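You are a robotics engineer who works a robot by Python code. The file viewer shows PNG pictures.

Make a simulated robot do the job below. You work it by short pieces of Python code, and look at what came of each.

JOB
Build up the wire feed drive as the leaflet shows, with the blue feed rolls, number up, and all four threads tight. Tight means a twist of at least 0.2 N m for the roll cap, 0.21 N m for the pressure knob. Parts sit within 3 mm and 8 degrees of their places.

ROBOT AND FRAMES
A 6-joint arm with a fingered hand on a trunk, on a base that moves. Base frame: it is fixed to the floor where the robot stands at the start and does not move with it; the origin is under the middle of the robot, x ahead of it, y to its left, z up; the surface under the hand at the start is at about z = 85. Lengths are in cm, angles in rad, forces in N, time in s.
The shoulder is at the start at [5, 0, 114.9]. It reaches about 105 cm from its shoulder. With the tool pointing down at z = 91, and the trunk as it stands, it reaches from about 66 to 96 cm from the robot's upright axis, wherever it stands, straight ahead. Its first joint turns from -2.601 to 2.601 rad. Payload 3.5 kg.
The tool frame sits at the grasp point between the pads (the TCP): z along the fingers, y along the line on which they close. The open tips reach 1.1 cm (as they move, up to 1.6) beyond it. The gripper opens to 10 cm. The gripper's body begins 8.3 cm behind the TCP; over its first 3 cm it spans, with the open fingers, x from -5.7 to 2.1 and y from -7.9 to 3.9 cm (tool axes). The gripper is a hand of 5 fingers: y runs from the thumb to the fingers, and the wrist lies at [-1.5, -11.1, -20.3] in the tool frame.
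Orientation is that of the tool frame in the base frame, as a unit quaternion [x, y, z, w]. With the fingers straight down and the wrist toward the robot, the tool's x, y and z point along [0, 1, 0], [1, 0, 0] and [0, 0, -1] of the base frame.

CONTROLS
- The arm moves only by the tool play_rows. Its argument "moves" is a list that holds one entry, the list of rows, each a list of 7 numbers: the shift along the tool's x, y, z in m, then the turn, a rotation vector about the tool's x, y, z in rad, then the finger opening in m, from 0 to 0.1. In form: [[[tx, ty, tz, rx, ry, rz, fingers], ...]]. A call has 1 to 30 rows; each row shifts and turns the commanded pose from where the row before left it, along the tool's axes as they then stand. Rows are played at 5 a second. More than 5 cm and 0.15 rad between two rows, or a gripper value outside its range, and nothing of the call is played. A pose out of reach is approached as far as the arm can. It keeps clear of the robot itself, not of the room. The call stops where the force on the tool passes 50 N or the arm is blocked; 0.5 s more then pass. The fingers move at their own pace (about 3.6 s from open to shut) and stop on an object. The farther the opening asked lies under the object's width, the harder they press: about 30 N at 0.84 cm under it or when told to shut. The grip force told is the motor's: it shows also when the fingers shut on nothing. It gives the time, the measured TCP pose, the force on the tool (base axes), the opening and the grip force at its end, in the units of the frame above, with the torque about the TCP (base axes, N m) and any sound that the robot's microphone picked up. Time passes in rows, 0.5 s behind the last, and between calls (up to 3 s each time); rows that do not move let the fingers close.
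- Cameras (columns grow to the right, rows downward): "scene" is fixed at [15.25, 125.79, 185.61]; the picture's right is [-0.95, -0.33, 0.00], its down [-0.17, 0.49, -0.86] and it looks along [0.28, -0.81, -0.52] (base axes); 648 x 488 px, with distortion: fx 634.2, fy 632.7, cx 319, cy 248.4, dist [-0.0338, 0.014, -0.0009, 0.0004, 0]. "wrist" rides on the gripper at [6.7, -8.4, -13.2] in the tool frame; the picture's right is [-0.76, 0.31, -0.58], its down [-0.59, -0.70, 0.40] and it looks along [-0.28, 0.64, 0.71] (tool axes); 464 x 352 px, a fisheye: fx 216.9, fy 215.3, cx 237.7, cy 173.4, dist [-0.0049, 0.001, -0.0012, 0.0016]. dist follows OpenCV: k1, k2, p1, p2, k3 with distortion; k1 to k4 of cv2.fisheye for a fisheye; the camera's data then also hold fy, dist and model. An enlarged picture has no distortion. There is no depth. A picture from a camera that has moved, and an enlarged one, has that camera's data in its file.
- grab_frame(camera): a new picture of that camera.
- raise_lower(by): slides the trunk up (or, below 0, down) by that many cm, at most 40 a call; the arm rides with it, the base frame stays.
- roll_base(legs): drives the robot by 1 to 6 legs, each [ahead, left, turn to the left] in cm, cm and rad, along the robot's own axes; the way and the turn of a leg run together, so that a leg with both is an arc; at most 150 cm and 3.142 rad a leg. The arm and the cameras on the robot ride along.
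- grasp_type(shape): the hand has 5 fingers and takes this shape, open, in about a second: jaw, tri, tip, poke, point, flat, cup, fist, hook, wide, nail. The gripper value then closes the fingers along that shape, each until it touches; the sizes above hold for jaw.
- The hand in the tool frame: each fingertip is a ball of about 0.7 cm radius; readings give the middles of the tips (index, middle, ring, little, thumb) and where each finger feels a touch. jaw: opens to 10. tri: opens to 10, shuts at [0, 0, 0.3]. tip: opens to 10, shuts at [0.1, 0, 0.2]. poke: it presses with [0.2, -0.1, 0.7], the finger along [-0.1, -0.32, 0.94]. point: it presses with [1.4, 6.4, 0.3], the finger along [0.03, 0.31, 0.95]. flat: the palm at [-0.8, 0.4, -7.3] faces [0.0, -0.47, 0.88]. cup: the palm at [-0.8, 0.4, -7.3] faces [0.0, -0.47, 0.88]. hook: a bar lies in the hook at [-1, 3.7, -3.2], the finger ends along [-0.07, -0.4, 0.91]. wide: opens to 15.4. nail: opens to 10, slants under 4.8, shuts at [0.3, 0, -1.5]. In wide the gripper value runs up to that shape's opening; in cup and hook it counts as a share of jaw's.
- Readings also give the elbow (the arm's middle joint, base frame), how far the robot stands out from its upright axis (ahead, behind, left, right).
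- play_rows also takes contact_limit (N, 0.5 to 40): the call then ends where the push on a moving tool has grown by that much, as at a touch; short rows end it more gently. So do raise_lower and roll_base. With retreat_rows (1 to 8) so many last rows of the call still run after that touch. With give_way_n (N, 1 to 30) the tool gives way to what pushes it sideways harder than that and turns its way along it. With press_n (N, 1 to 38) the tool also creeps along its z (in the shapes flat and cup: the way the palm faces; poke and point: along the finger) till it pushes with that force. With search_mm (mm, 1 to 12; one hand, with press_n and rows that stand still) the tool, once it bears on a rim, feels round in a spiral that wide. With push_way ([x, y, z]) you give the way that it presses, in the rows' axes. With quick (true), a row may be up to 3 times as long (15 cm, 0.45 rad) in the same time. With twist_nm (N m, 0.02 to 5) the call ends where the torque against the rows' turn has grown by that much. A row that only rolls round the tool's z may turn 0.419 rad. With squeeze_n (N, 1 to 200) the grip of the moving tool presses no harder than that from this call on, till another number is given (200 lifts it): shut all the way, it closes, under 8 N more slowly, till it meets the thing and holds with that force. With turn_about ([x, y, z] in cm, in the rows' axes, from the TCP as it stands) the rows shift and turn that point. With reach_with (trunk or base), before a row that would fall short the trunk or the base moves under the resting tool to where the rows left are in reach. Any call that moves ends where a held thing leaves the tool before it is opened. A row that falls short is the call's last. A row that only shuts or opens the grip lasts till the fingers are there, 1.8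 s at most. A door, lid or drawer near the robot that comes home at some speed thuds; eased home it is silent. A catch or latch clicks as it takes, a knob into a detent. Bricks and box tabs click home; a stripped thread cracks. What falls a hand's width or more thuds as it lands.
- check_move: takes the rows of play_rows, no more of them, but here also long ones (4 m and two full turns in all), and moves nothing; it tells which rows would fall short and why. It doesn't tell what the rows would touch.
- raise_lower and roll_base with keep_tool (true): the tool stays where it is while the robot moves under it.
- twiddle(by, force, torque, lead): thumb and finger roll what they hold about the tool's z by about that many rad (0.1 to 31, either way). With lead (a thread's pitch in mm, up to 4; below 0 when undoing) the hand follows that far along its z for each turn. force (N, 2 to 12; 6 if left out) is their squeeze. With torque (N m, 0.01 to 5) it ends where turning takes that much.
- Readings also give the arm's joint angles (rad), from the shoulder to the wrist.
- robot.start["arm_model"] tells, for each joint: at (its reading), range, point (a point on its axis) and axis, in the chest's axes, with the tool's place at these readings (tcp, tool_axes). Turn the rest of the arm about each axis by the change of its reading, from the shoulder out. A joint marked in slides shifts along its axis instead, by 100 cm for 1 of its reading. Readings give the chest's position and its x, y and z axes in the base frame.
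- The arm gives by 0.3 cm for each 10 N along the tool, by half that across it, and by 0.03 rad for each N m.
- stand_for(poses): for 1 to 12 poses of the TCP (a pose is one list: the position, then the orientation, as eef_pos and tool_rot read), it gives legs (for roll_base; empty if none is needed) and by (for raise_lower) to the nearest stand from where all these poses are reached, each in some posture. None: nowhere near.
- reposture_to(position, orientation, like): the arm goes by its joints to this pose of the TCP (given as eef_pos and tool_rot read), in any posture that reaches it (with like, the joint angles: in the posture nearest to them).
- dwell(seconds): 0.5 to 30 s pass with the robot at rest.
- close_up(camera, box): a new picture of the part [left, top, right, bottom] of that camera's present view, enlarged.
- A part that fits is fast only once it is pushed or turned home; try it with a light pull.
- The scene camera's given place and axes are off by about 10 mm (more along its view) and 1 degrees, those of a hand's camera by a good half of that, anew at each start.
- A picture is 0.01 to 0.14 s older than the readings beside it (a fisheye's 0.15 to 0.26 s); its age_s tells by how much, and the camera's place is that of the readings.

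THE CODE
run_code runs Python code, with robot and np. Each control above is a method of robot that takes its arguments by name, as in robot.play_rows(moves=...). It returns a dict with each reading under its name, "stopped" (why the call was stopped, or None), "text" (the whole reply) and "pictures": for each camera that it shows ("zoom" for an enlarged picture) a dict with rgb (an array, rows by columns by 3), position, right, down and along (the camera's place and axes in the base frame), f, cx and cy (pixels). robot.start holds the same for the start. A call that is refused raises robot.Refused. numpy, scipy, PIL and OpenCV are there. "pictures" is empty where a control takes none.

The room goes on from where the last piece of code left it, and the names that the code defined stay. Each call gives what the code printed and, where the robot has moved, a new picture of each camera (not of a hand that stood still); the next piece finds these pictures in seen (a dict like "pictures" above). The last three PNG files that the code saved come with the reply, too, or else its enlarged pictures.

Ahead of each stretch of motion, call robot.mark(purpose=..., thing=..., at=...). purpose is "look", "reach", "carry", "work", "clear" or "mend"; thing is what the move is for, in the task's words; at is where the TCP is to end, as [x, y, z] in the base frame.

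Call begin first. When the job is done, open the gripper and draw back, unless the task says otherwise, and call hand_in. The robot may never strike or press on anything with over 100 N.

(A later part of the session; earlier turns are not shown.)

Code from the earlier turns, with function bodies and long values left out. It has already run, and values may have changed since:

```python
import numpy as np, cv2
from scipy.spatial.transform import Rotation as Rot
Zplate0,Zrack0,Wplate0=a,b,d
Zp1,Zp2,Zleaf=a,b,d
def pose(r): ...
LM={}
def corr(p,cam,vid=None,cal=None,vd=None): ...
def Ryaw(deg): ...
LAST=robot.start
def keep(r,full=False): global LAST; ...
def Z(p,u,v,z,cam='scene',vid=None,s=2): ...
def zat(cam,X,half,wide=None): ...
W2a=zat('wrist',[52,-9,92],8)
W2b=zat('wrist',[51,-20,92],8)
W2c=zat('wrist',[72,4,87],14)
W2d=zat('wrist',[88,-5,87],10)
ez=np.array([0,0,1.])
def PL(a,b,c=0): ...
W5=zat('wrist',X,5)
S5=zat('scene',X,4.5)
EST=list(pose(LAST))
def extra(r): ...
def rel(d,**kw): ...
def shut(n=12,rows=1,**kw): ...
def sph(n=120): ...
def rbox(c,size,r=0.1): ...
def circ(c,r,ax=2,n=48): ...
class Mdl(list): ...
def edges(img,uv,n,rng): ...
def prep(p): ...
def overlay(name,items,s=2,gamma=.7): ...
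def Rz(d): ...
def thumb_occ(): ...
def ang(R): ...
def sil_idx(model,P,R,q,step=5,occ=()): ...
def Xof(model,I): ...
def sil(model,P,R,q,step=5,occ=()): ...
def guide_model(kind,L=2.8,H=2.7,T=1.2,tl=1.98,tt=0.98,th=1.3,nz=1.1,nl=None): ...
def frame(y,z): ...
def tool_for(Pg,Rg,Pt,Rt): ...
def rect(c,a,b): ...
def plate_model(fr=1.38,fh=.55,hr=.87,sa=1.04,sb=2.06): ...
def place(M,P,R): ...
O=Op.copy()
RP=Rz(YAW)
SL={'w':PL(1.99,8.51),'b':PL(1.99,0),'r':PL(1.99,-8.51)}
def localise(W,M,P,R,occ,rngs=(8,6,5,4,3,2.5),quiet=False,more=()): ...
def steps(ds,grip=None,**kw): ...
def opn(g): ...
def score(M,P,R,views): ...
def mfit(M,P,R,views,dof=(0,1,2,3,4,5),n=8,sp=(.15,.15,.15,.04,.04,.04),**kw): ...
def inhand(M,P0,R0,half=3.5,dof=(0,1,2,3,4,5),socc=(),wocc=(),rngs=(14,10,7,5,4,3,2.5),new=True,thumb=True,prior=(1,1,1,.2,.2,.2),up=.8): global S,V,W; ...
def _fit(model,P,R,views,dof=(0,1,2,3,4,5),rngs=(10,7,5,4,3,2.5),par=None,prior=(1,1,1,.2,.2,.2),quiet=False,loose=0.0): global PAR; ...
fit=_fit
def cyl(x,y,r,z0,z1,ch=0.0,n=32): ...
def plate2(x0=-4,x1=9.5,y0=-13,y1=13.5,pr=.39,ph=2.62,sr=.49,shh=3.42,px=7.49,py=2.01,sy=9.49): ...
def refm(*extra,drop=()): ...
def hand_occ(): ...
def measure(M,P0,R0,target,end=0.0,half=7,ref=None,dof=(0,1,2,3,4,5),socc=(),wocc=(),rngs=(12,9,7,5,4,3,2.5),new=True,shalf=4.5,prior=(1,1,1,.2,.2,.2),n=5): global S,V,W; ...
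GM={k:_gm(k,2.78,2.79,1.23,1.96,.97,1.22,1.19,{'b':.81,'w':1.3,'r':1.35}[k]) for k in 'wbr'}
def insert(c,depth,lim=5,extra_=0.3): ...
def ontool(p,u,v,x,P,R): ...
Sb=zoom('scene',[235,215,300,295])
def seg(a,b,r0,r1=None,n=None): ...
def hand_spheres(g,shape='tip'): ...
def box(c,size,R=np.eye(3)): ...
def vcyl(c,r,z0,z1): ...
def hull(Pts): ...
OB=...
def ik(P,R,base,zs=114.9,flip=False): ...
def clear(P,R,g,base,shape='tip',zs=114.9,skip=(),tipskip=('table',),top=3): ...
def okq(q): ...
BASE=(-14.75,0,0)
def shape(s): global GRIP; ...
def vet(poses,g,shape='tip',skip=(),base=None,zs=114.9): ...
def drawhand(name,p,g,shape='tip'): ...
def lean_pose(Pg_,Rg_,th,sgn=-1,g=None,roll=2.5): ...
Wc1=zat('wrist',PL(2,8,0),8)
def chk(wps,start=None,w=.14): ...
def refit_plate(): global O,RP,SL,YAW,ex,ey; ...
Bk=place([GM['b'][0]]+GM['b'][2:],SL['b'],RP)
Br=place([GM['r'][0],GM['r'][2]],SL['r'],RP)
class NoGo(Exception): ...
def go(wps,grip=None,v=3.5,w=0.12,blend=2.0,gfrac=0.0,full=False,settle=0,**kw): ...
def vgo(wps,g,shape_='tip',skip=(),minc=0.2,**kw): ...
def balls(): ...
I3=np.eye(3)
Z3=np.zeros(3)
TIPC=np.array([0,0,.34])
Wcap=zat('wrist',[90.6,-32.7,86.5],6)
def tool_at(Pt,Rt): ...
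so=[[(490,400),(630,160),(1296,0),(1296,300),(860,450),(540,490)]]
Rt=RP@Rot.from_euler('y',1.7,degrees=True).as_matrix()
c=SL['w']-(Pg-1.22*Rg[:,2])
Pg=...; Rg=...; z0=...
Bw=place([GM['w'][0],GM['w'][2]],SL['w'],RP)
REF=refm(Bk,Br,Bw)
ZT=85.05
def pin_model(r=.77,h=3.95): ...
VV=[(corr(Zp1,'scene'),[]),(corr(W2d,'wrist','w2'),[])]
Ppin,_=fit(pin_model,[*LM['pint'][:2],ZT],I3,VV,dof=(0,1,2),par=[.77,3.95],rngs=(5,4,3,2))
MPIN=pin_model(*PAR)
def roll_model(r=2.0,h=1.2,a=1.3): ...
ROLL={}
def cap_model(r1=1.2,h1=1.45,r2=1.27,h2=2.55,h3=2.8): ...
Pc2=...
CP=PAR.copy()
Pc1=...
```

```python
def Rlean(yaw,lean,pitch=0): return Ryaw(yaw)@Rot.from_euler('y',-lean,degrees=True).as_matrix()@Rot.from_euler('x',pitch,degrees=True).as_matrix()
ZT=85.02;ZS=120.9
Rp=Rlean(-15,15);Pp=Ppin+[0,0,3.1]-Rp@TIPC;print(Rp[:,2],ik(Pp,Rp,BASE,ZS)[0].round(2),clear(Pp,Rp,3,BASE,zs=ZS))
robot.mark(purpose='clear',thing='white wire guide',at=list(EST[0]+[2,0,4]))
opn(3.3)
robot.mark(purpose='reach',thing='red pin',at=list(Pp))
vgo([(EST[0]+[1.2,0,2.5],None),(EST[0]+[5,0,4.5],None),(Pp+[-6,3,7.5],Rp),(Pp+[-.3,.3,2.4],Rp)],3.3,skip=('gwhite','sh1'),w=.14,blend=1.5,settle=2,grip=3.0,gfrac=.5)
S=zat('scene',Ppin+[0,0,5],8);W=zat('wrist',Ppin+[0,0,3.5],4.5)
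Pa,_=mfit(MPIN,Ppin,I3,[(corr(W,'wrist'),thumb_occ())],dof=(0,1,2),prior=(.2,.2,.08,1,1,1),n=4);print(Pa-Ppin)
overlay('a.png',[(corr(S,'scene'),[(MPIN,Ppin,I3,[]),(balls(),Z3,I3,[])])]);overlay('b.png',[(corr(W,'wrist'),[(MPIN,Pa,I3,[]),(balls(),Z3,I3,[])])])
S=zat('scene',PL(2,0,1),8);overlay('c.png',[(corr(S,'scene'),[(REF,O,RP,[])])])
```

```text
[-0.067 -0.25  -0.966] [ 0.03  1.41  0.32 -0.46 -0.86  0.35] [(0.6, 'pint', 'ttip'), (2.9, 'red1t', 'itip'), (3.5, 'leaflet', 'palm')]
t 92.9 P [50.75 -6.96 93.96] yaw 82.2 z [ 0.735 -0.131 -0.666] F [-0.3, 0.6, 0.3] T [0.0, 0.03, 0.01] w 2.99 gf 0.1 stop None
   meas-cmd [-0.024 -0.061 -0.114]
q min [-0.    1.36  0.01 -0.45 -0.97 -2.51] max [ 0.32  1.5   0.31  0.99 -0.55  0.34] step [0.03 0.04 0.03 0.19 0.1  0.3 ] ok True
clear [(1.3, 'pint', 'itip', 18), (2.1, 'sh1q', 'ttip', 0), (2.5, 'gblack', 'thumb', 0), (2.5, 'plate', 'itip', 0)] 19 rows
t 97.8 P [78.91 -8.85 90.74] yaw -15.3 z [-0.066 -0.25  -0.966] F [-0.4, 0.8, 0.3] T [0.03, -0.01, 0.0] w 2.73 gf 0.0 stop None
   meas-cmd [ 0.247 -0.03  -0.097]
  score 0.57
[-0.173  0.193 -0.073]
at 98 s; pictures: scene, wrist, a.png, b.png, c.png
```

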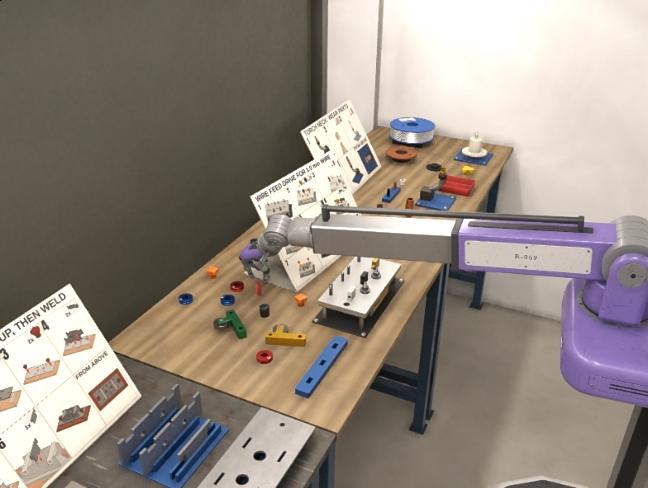

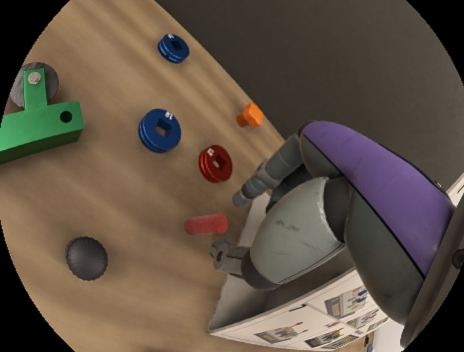

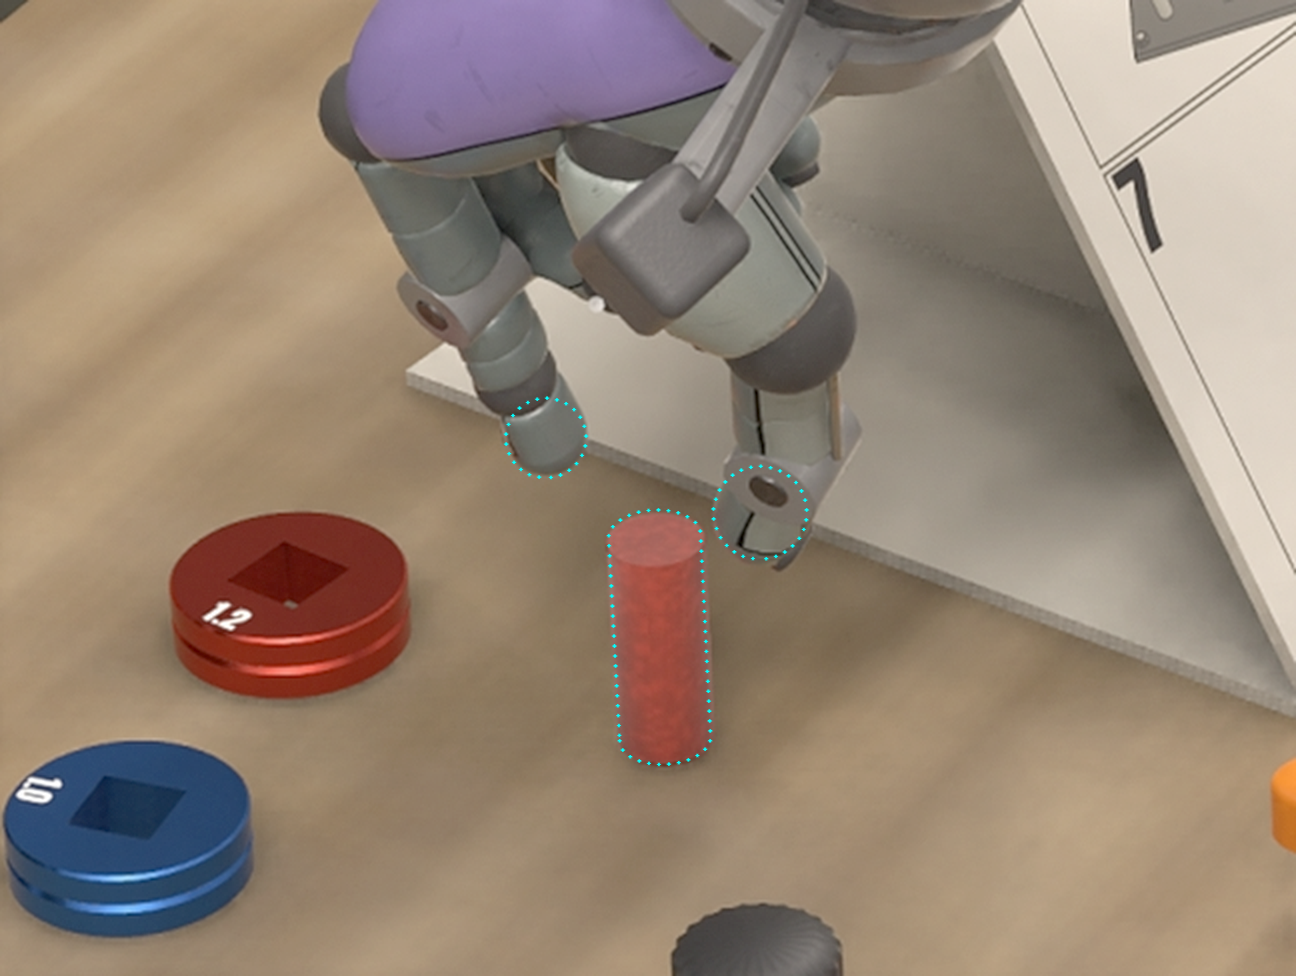

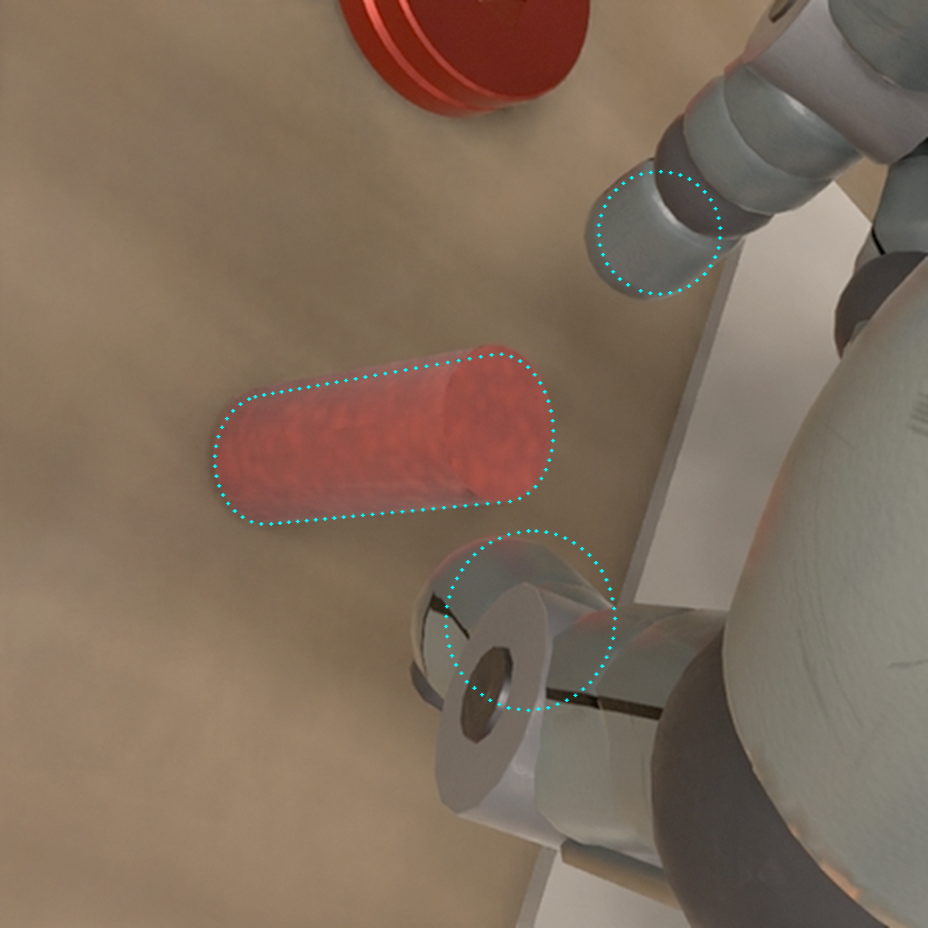

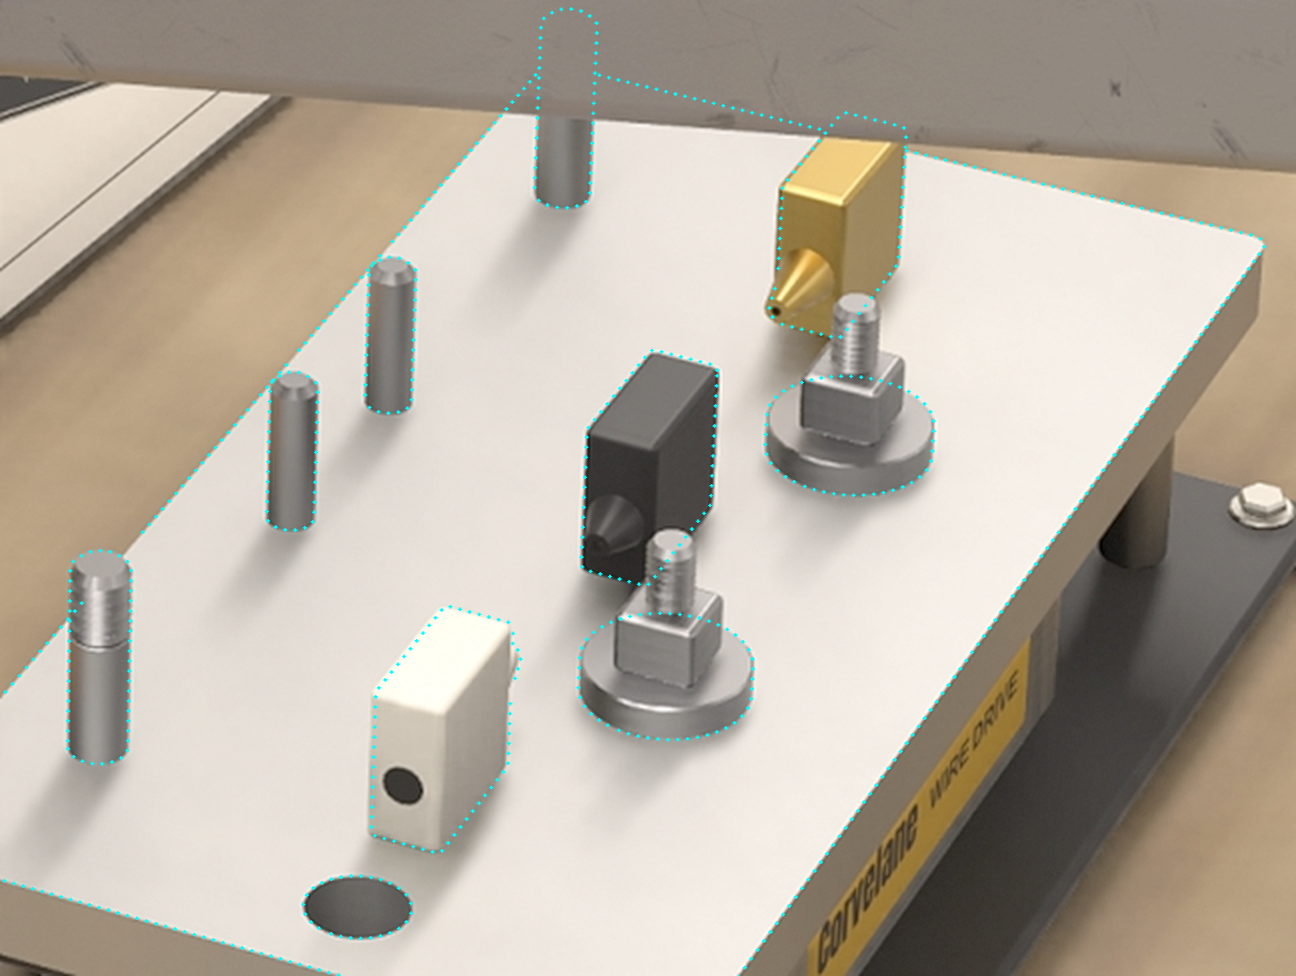

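```python
Wpin=W;Wb2=zat('wrist',ROLL['blue2t'][0]+[0,0,.6],3.5);Wb1=zat('wrist',ROLL['blue1t'][0]+[0,0,.6],3.5);Wk1=zat('wrist',LM['knob1t']-[0,0,1.2],3.5);Wc2top=zat('wrist',Pc2+[0,0,1.5],3.5);Wg=zat('wrist',LM['gbolt']*.4+LM['gh1']*.3+LM['gh2']*.3,7)
Pa,_=fit(pin_model,Pa,I3,[(corr(Wpin,'wrist'),thumb_occ())],dof=(0,1,2),prior=(.2,.2,.05,1,1,1),par=[.78,4.0],rngs=(5,4,3,2));print(Pa-Ppin);MPIN=pin_model(*PAR)
MR=roll_model(1.98,1.22,1.47)
for n,w,a,f in(('blue1t',Wb1,62,'a'),('blue2t',Wb2,0,'b')):
    P_,R_=mfit(MR,ROLL[n][0]+[-.15,.15,0],Rz(a),[(corr(w,'wrist'),[])],dof=(0,1,2,5),prior=(.3,.3,.1,1,1,.3),sp=(.1,.1,.02,0,0,.06),n=6)
    P_,R_=fit(roll_model,P_,R_,[(corr(w,'wrist'),[])],dof=(0,1,2,5),prior=(.3,.3,.03,1,1,.3),par=[1.98,1.22,1.47],rngs=(3,2,1.5))
    Ps,Rs=mfit(MR,ROLL[n][0],R_,[(corr(Zp1,'scene'),[])],dof=(0,1,5),rngs=(3,2,1.5),n=1)
    print(n,P_-ROLL[n][0],np.degrees(np.arctan2(R_[1,0],R_[0,0])),'scene',Ps,np.degrees(np.arctan2(Rs[1,0],Rs[0,0])));ROLL[n]=(ROLL[n][0],R_)
    overlay(f+'.png',[(corr(w,'wrist'),[(MR,P_,R_,[])])],gamma=.55)
def shaft_model(a=1.35,h=1.72,r=.39,ht=2.88): 
    M=Mdl([rbox([0,0,(h+.5)/2],[a,a,h-.5],.1),cyl(0,0,r,1.5,ht,.08)]);return M
SH={}
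for n,y,VV in(('sh1',4.01,[(corr(W2a,'wrist','w2'),[]),(corr(Wc1,'wrist','w6'),[]),(corr(S5,'scene'),[]),(corr(W5,'wrist','w5'),[])]),('sh2',-4.01,[(corr(W2b,'wrist','w2'),[]),(corr(Zplate0,'scene'),[]),(corr(S,'scene'),[])])):
    P_,R_=fit(shaft_model,PL(0,y),RP,VV,dof=(0,1,5),par=[1.35,1.72,.39,2.88],rngs=(3,2.5,2,1.5));print(n,RP.T@(P_-O),ang(R_));SH[n]=P_
overlay('c.png',[(corr(W2a,'wrist','w2'),[(shaft_model(*PAR),PL(0,4.01),RP,[])])])
```

```text
fit n 88 inl 0.98 med 0.23 bias 0.0 shift [0. 0. 0.] par [0.81  3.966]
[-0.11   0.169 -0.071]
  score 0.91
fit n 183 inl 0.99 med 0.19 bias -0.0 shift [0. 0. 0.] par [1.983 1.216 1.461]
  score 0.97
blue1t [-0.26   0.235  0.091] 63.624101558379714 scene [96.879  0.468 85.003] 63.99360623964613
  score 0.91
fit n 218 inl 1.0 med 0.23 bias 0.0 shift [0. 0. 0.] par [1.984 1.208 1.464]
  score 0.94
blue2t [-0.23   0.264  0.13 ] 1.186237554566402 scene [85.658 -2.915 84.999] 1.4712987633784687
fit n 156 inl 0.93 med 0.34 bias 0.01 shift [0. 0. 0.] par [1.367 1.678 0.393 2.863]
sh1 [0.005 4.001 0.   ] [ 0.   0.  -0.3]
fit n 86 inl 0.94 med 0.25 bias 0.02 shift [0. 0. 0.] par [1.368 1.653 0.391 2.857]
sh2 [ 0.012 -4.034  0.   ] [0.  0.  0.1]
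at 98 s; pictures: a.png, b.png, c.png
```

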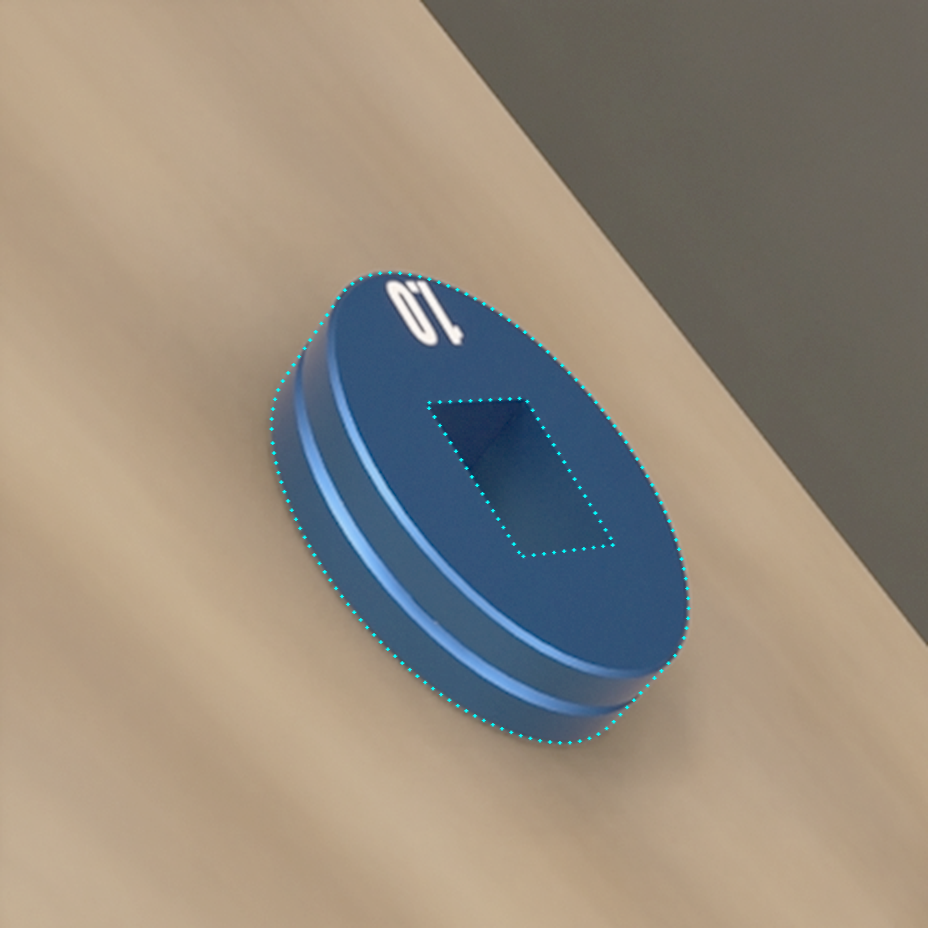

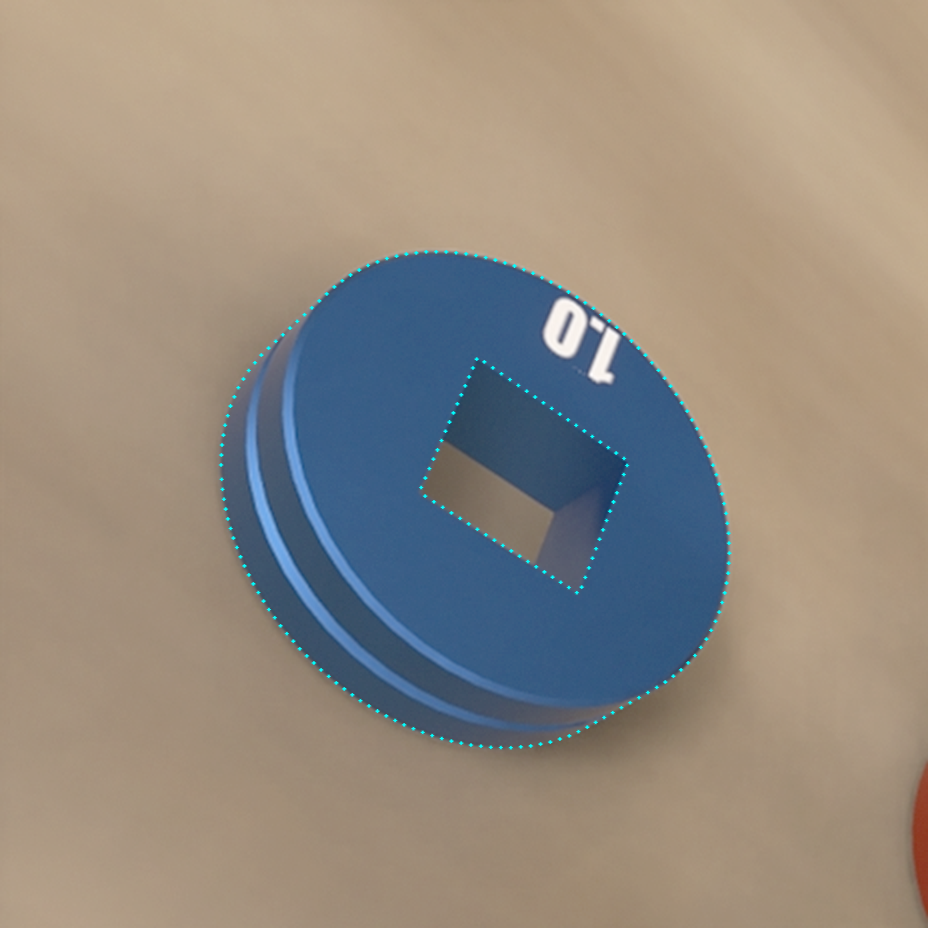

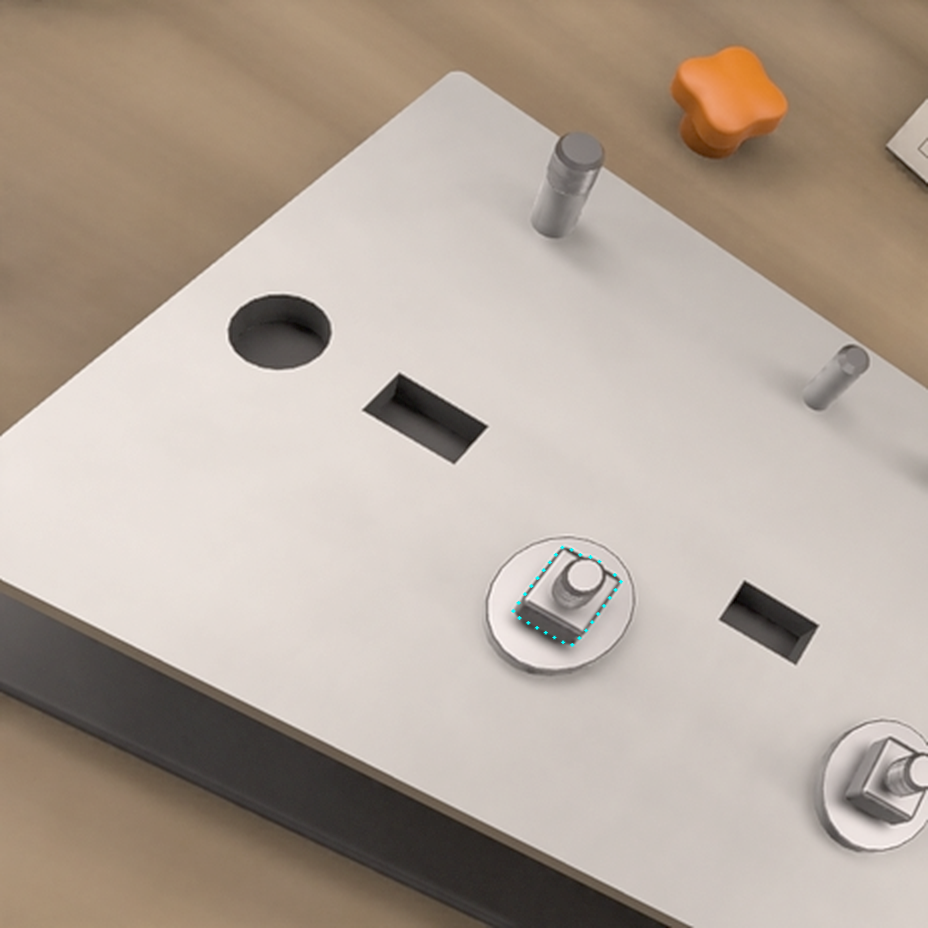

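```python
MPIN=pin_model(.8,4.0);MR=roll_model(1.984,1.21,1.463)
def cmd(Pw_): return np.array(Pw_)+EST[0]-pose(LAST)[0]   # a place seen by the hand camera, in terms of the commanded pose
Pp=cmd(Pa+[0,0,3.1])-Rp@TIPC
go([(Pp+[0,0,1.2],Rp),(Pp,Rp)],v=1,blend=.5)
shut(5)
HOLE=PL(1.995,11.715)
robot.mark(purpose='carry',thing='red pin',at=list(HOLE+[0,0,2.2]))
rel([0,0,.8],v=.4,full=True,settle=1)
Pg,Rg=inhand(MPIN,Pa+[0,0,.8],I3,dof=(0,1,2,3,4),up=2)
```

```text
t 98.9 P [78.64 -9.   88.36] yaw -15.3 z [-0.066 -0.25  -0.966] F [-1.1, 0.3, -0.3] T [0.02, 0.0, 0.01] w 2.73 gf 0.1 stop None
   meas-cmd [-0.04  -0.07  -0.074]
t 100.5 P [78.63 -9.   88.36] yaw -15.3 z [-0.066 -0.25  -0.966] F [0.2, -0.1, 0.4] T [-0.01, -0.03, -0.02] w 1.89 gf 4.9 stop None
   meas-cmd [-0.038 -0.049 -0.052]
   ['mean force: [0.2, -0.02, 0.01]', 'fingertips: [[0.11, 1.31, 0.32], [-0.89, -1.5, -3.94], [-2.32, -1.76, -4.74], [-3.23, -1.78, -5.56], [-0.02, -1.29, 0.24]]', 'touch: [[0.26, 0.84, 0.32], -, -, -, [0.23, -0.61, 0.14]]', 'joint angles: [0.031, 1.417, 0.0, 0.316, -0.466, -0.86, 0.354]', "joints allow a turn about the tool's z of: [0.349, -0.698]"]
t 101.6 P [78.65 -8.91 89.17] yaw -15.3 z [-0.066 -0.25  -0.966] F [-0.8, 0.0, 1.0] T [0.06, -0.02, -0.02] w 1.95 gf 5.1 stop None
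   meas-cmd [-0.014  0.046 -0.036]
   ['fingertips: [[0.11, 1.31, 0.32], [-0.82, -1.62, -4.64], [-2.32, -1.93, -5.22], [-3.17, -1.79, -6.16], [-0.02, -1.29, 0.24]]', 'touch: [[0.2, 0.78, 0.29], -, -, -, [0.22, -0.7, 0.16]]', 'joint angles: [0.031, 1.426, 0.0, 0.314, -0.463, -0.871, 0.349]', "joints allow a turn about the tool's z of: [0.349, -0.698]"]
  score 0.65
pose [78.657 -8.684 86.248] [-5.5 -3.6  8.2] in tool [ 1.012 -0.079  2.788]
at 102 s; pictures: scene, wrist, a.png, b.png
```

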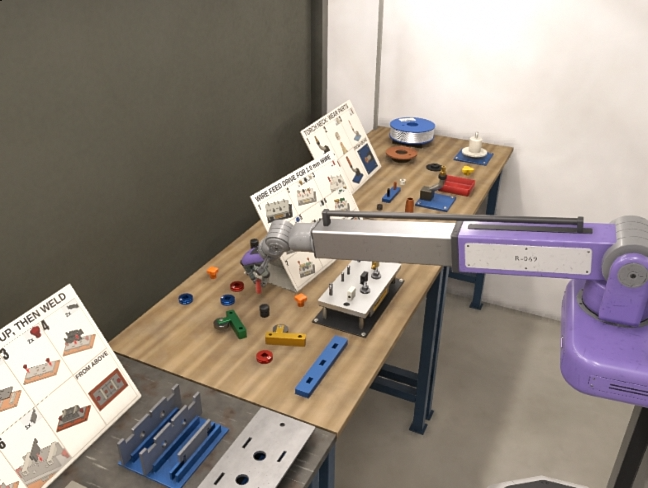

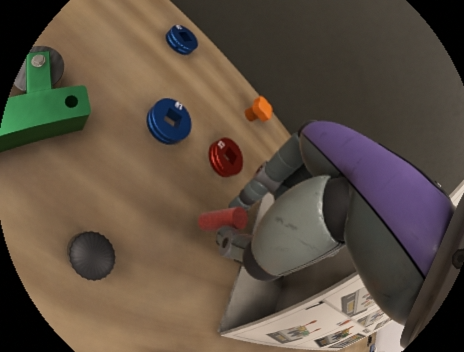

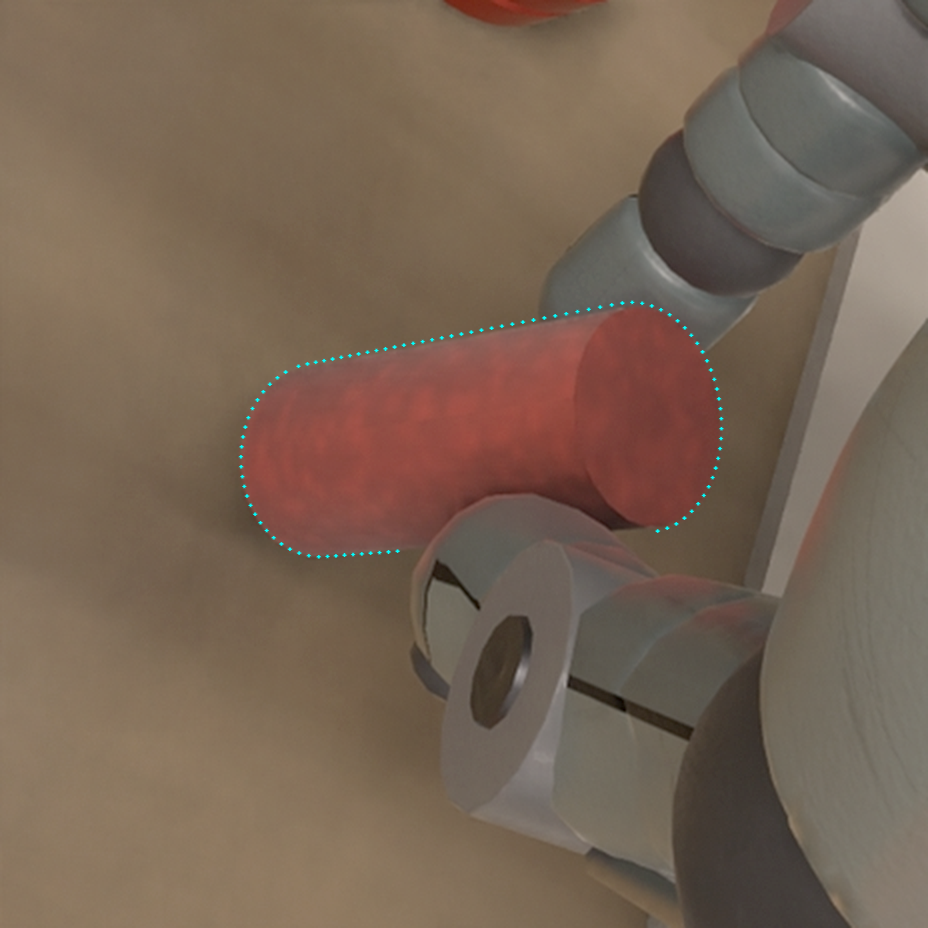

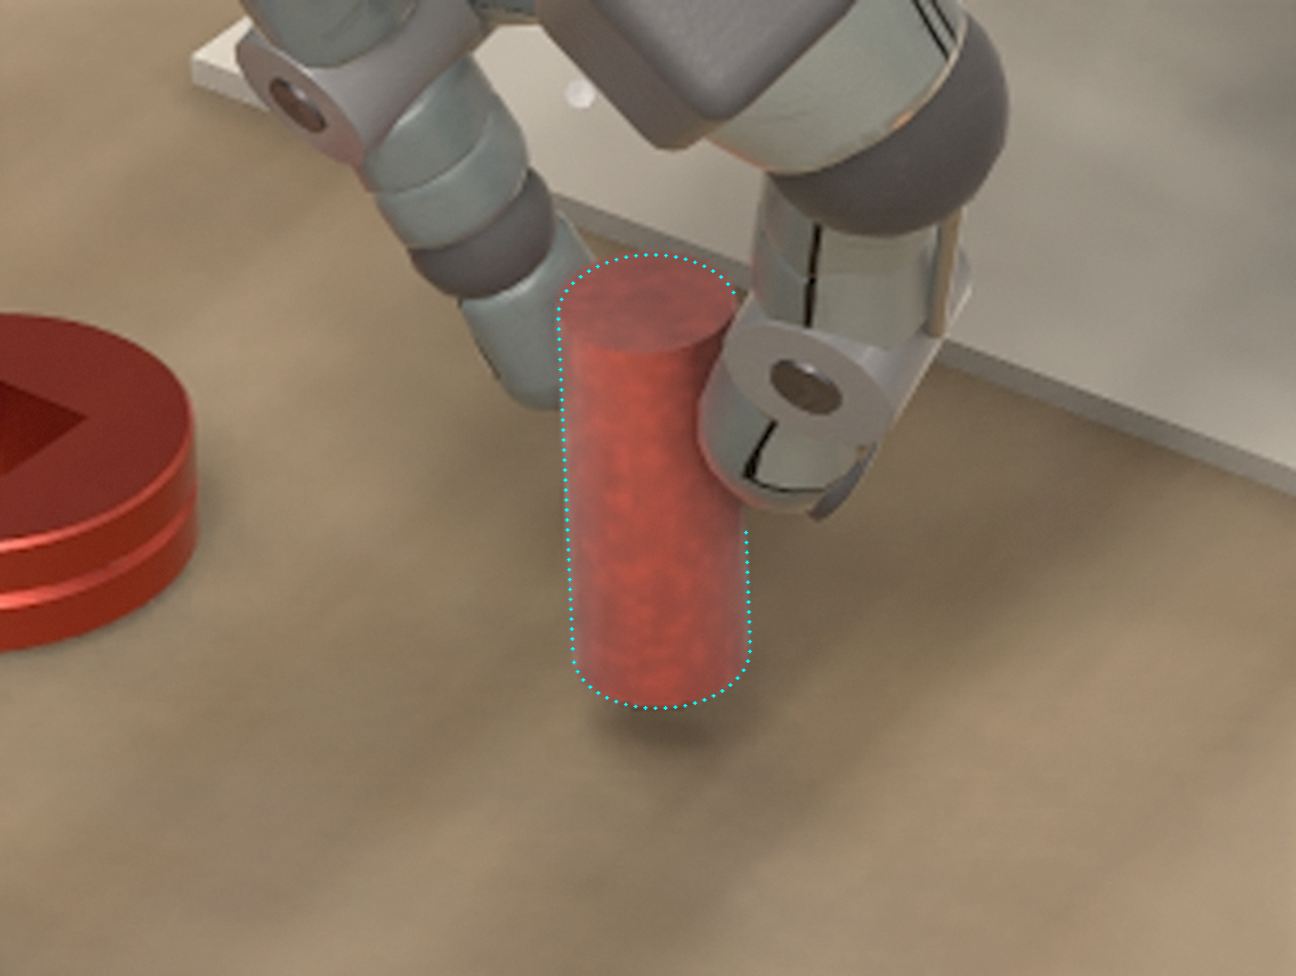

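```python
Pm,Rm=pose(LAST)
Pg,Rg=mfit(MPIN,Pa+[0,0,.8],I3,[(corr(W,'wrist'),thumb_occ())],dof=(0,1,2,3,4),prior=(.5,.5,.01,.2,.2,.2),sp=(.1,.1,0,.03,.03,0),n=4)
print(Pg-Pa,Rg[:,2],'axis at pinch in tool',Rm.T@(Pg+Rg[:,2]*3.1-Pm))
Pg2,Rg2=mfit(MPIN,Ppin+[0,0,.8],I3,[(corr(S,'scene'),thumb_occ()[:2])],dof=(0,1,2,3,4),prior=(.5,.5,.01,.2,.2,.2),sp=(.1,.1,0,.03,.03,0),n=4)
print(Pg2-Ppin,Rg2[:,2],'moved at pinch',Rm.T@(Pg2+Rg2[:,2]*3.1-Ppin-[0,0,3.9]))
overlay('a.png',[(corr(W,'wrist'),[(MPIN,Pg,Rg,[]),(balls(),Z3,I3,[])])]);overlay('b.png',[(corr(S,'scene'),[(MPIN,Pg2,Rg2,[]),(balls(),Z3,I3,[])])])
```

```text
score 0.85
[-0.042  0.057  0.804] [-0.021  0.029  0.999] axis at pinch in tool [0.123 0.064 0.309]
  score 0.86
[-0.02  -0.027  0.8  ] [-0.036  0.06   0.998] moved at pinch [ 0.117 -0.169 -0.024]
at 102 s; pictures: a.png, b.png
```

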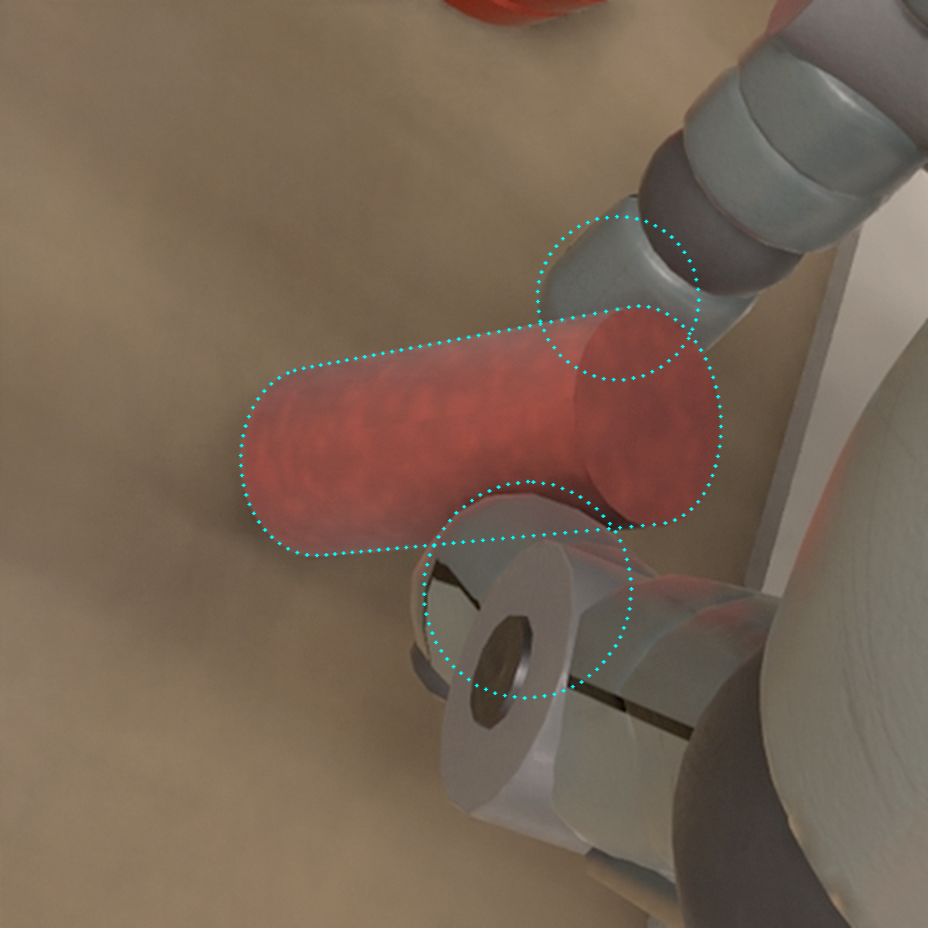

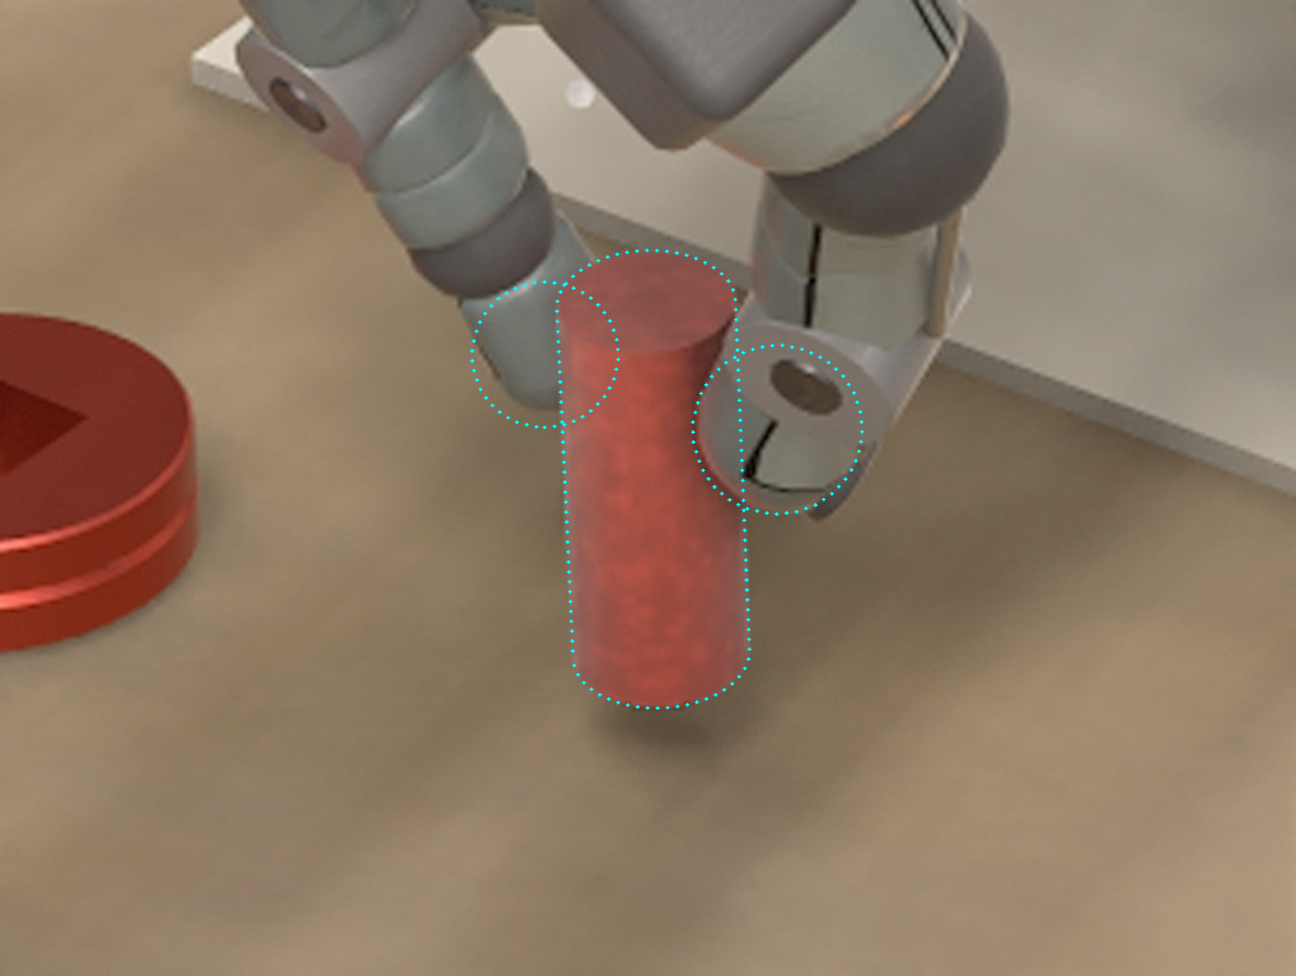

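```python
a0=Rm.T@(Pg+Rg[:,2]*3.1-Pm);d0=Rm.T@Rg[:,2]
extra(keep(robot.dwell(seconds=1)))
Pm,Rm=pose(LAST);W=zat('wrist',Pa+[0,0,2.8],3.5)
Pg,Rg=mfit(MPIN,Pg,Rg,[(corr(W,'wrist'),thumb_occ())],dof=(0,1,2,3,4),prior=(.5,.5,.01,.2,.2,.2),sp=(.1,.1,0,.03,.03,0),n=1,rngs=(5,3,2.5))
print(a0,Rm.T@(Pg+Rg[:,2]*3.1-Pm),d0,Rm.T@Rg[:,2])
```

```text
t 102.6 P [78.66 -8.91 89.17] yaw -15.3 z [-0.066 -0.25  -0.966] F [0.1, -0.1, 0.7] T [0.03, -0.01, -0.01] w 1.95 gf 5.4 stop None
   ['mean force: [0.22, -0.58, 0.22]', 'fingertips: [[0.11, 1.31, 0.32], [-0.82, -1.62, -4.64], [-2.32, -1.93, -5.22], [-3.17, -1.79, -6.16], [-0.02, -1.29, 0.24]]', 'touch: [[0.17, 0.85, 0.34], -, -, -, [0.21, -0.65, 0.13]]', 'joint angles: [0.03, 1.426, 0.0, 0.314, -0.463, -0.871, 0.349]']
  score 0.86
[0.123 0.064 0.309] [0.12  0.053 0.306] [-0.237 -0.026 -0.971] [-0.238 -0.026 -0.971]
at 103 s; pictures: scene, wrist, 274_zoom.png
```

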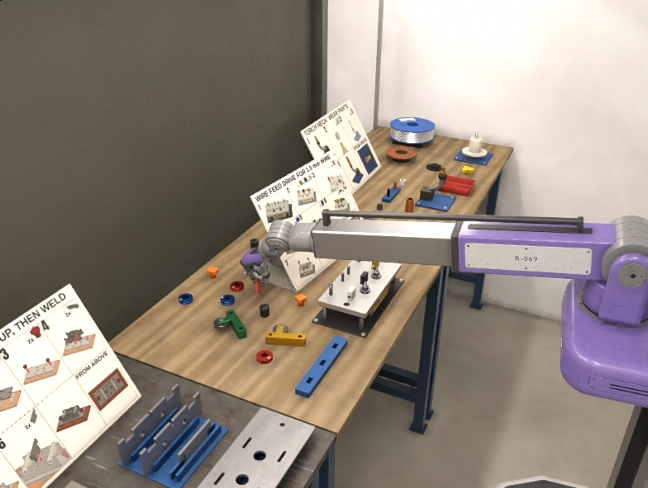

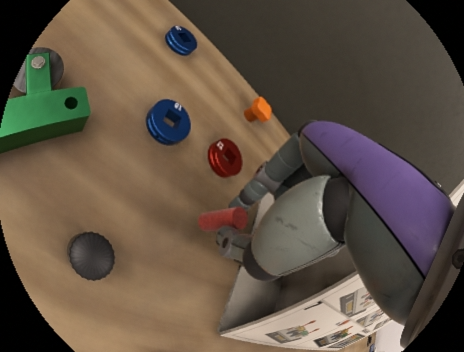

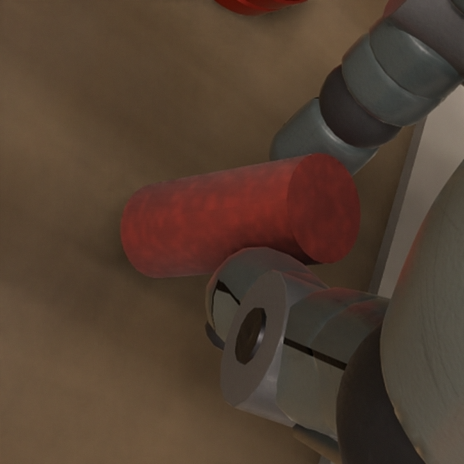

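```python
def level(Rg): 
    a=np.cross(Rg[:,2],ez);s=np.linalg.norm(a);return Rot.from_rotvec(a/s*np.arcsin(s)).as_matrix()@Rg if s>1e-9 else Rg
def tilt(Rg): return np.round(np.degrees(RP.T@Rg[:,2])[:2],1)
Pt,Rt=tool_for(cmd(Pg),Rg,HOLE+[0,0,.6],Rz(30)@level(Rg))
OB.pop('pint')
vgo([(EST[0]+[-4,3,7],None),(Pt+[7,1.5,4.2],Rt),(Pt+[0,0.3,2.5],Rt),(Pt,Rt)],1.6,v=3,blend=1.5,settle=2,full=True)
Pg,Rg=measure(MPIN,HOLE+[0,0,.6],I3,HOLE,0,ref=REF,dof=(0,1,2,3,4),prior=(1,1,.1,.2,.2,.2));print(tilt(Rg))
```

```text
q min [-0.01  1.43  0.03 -0.46 -0.95 -0.41] max [ 0.06  1.55  0.31  0.01 -0.82  0.35] step [0.01 0.03 0.03 0.08 0.03 0.13] ok True
clear [(0.9, 'gwhite', 'ttip', 13), (3.0, 'plate', 'itip', 13), (3.1, 'leaflet', 'ring', 1), (3.8, 'st1', 'itip', 13)] 14 rows
t 105.9 P [51.67 -3.91 95.74] yaw 15.0 z [ 0.035 -0.239 -0.97 ] F [0.1, -0.2, 0.0] T [0.01, -0.01, 0.0] w 1.95 gf 4.7 stop None
   meas-cmd [ 0.08  -0.145  0.166]
   ['mean force: [-0.08, 0.34, -0.73]', 'fingertips: [[0.11, 1.31, 0.32], [-0.82, -1.62, -4.64], [-2.32, -1.93, -5.22], [-3.17, -1.79, -6.16], [-0.02, -1.29, 0.24]]', 'touch: [[0.19, 0.8, 0.22], -, -, -, [0.3, -0.69, 0.15]]', 'joint angles: [0.066, 1.478, 0.0, 0.026, 0.009, -0.82, -0.415]', "joints allow a turn about the tool's z of: [2.618, -2.269]"]
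fit n 230 inl 0.96 med 0.24 bias -0.0 shift [0. 0. 0.] par []
  view shift [-0.059 -0.039 -0.048] [-0.001 -0.001  0.002]
  score 0.76
offset [ 0.098 -0.151  0.917] angles [-2.2 -1.3  7.1] end [ 0.098 -0.151  0.917]
[-1.4  2.1]
at 106 s; pictures: scene, wrist, a.png, b.png
```

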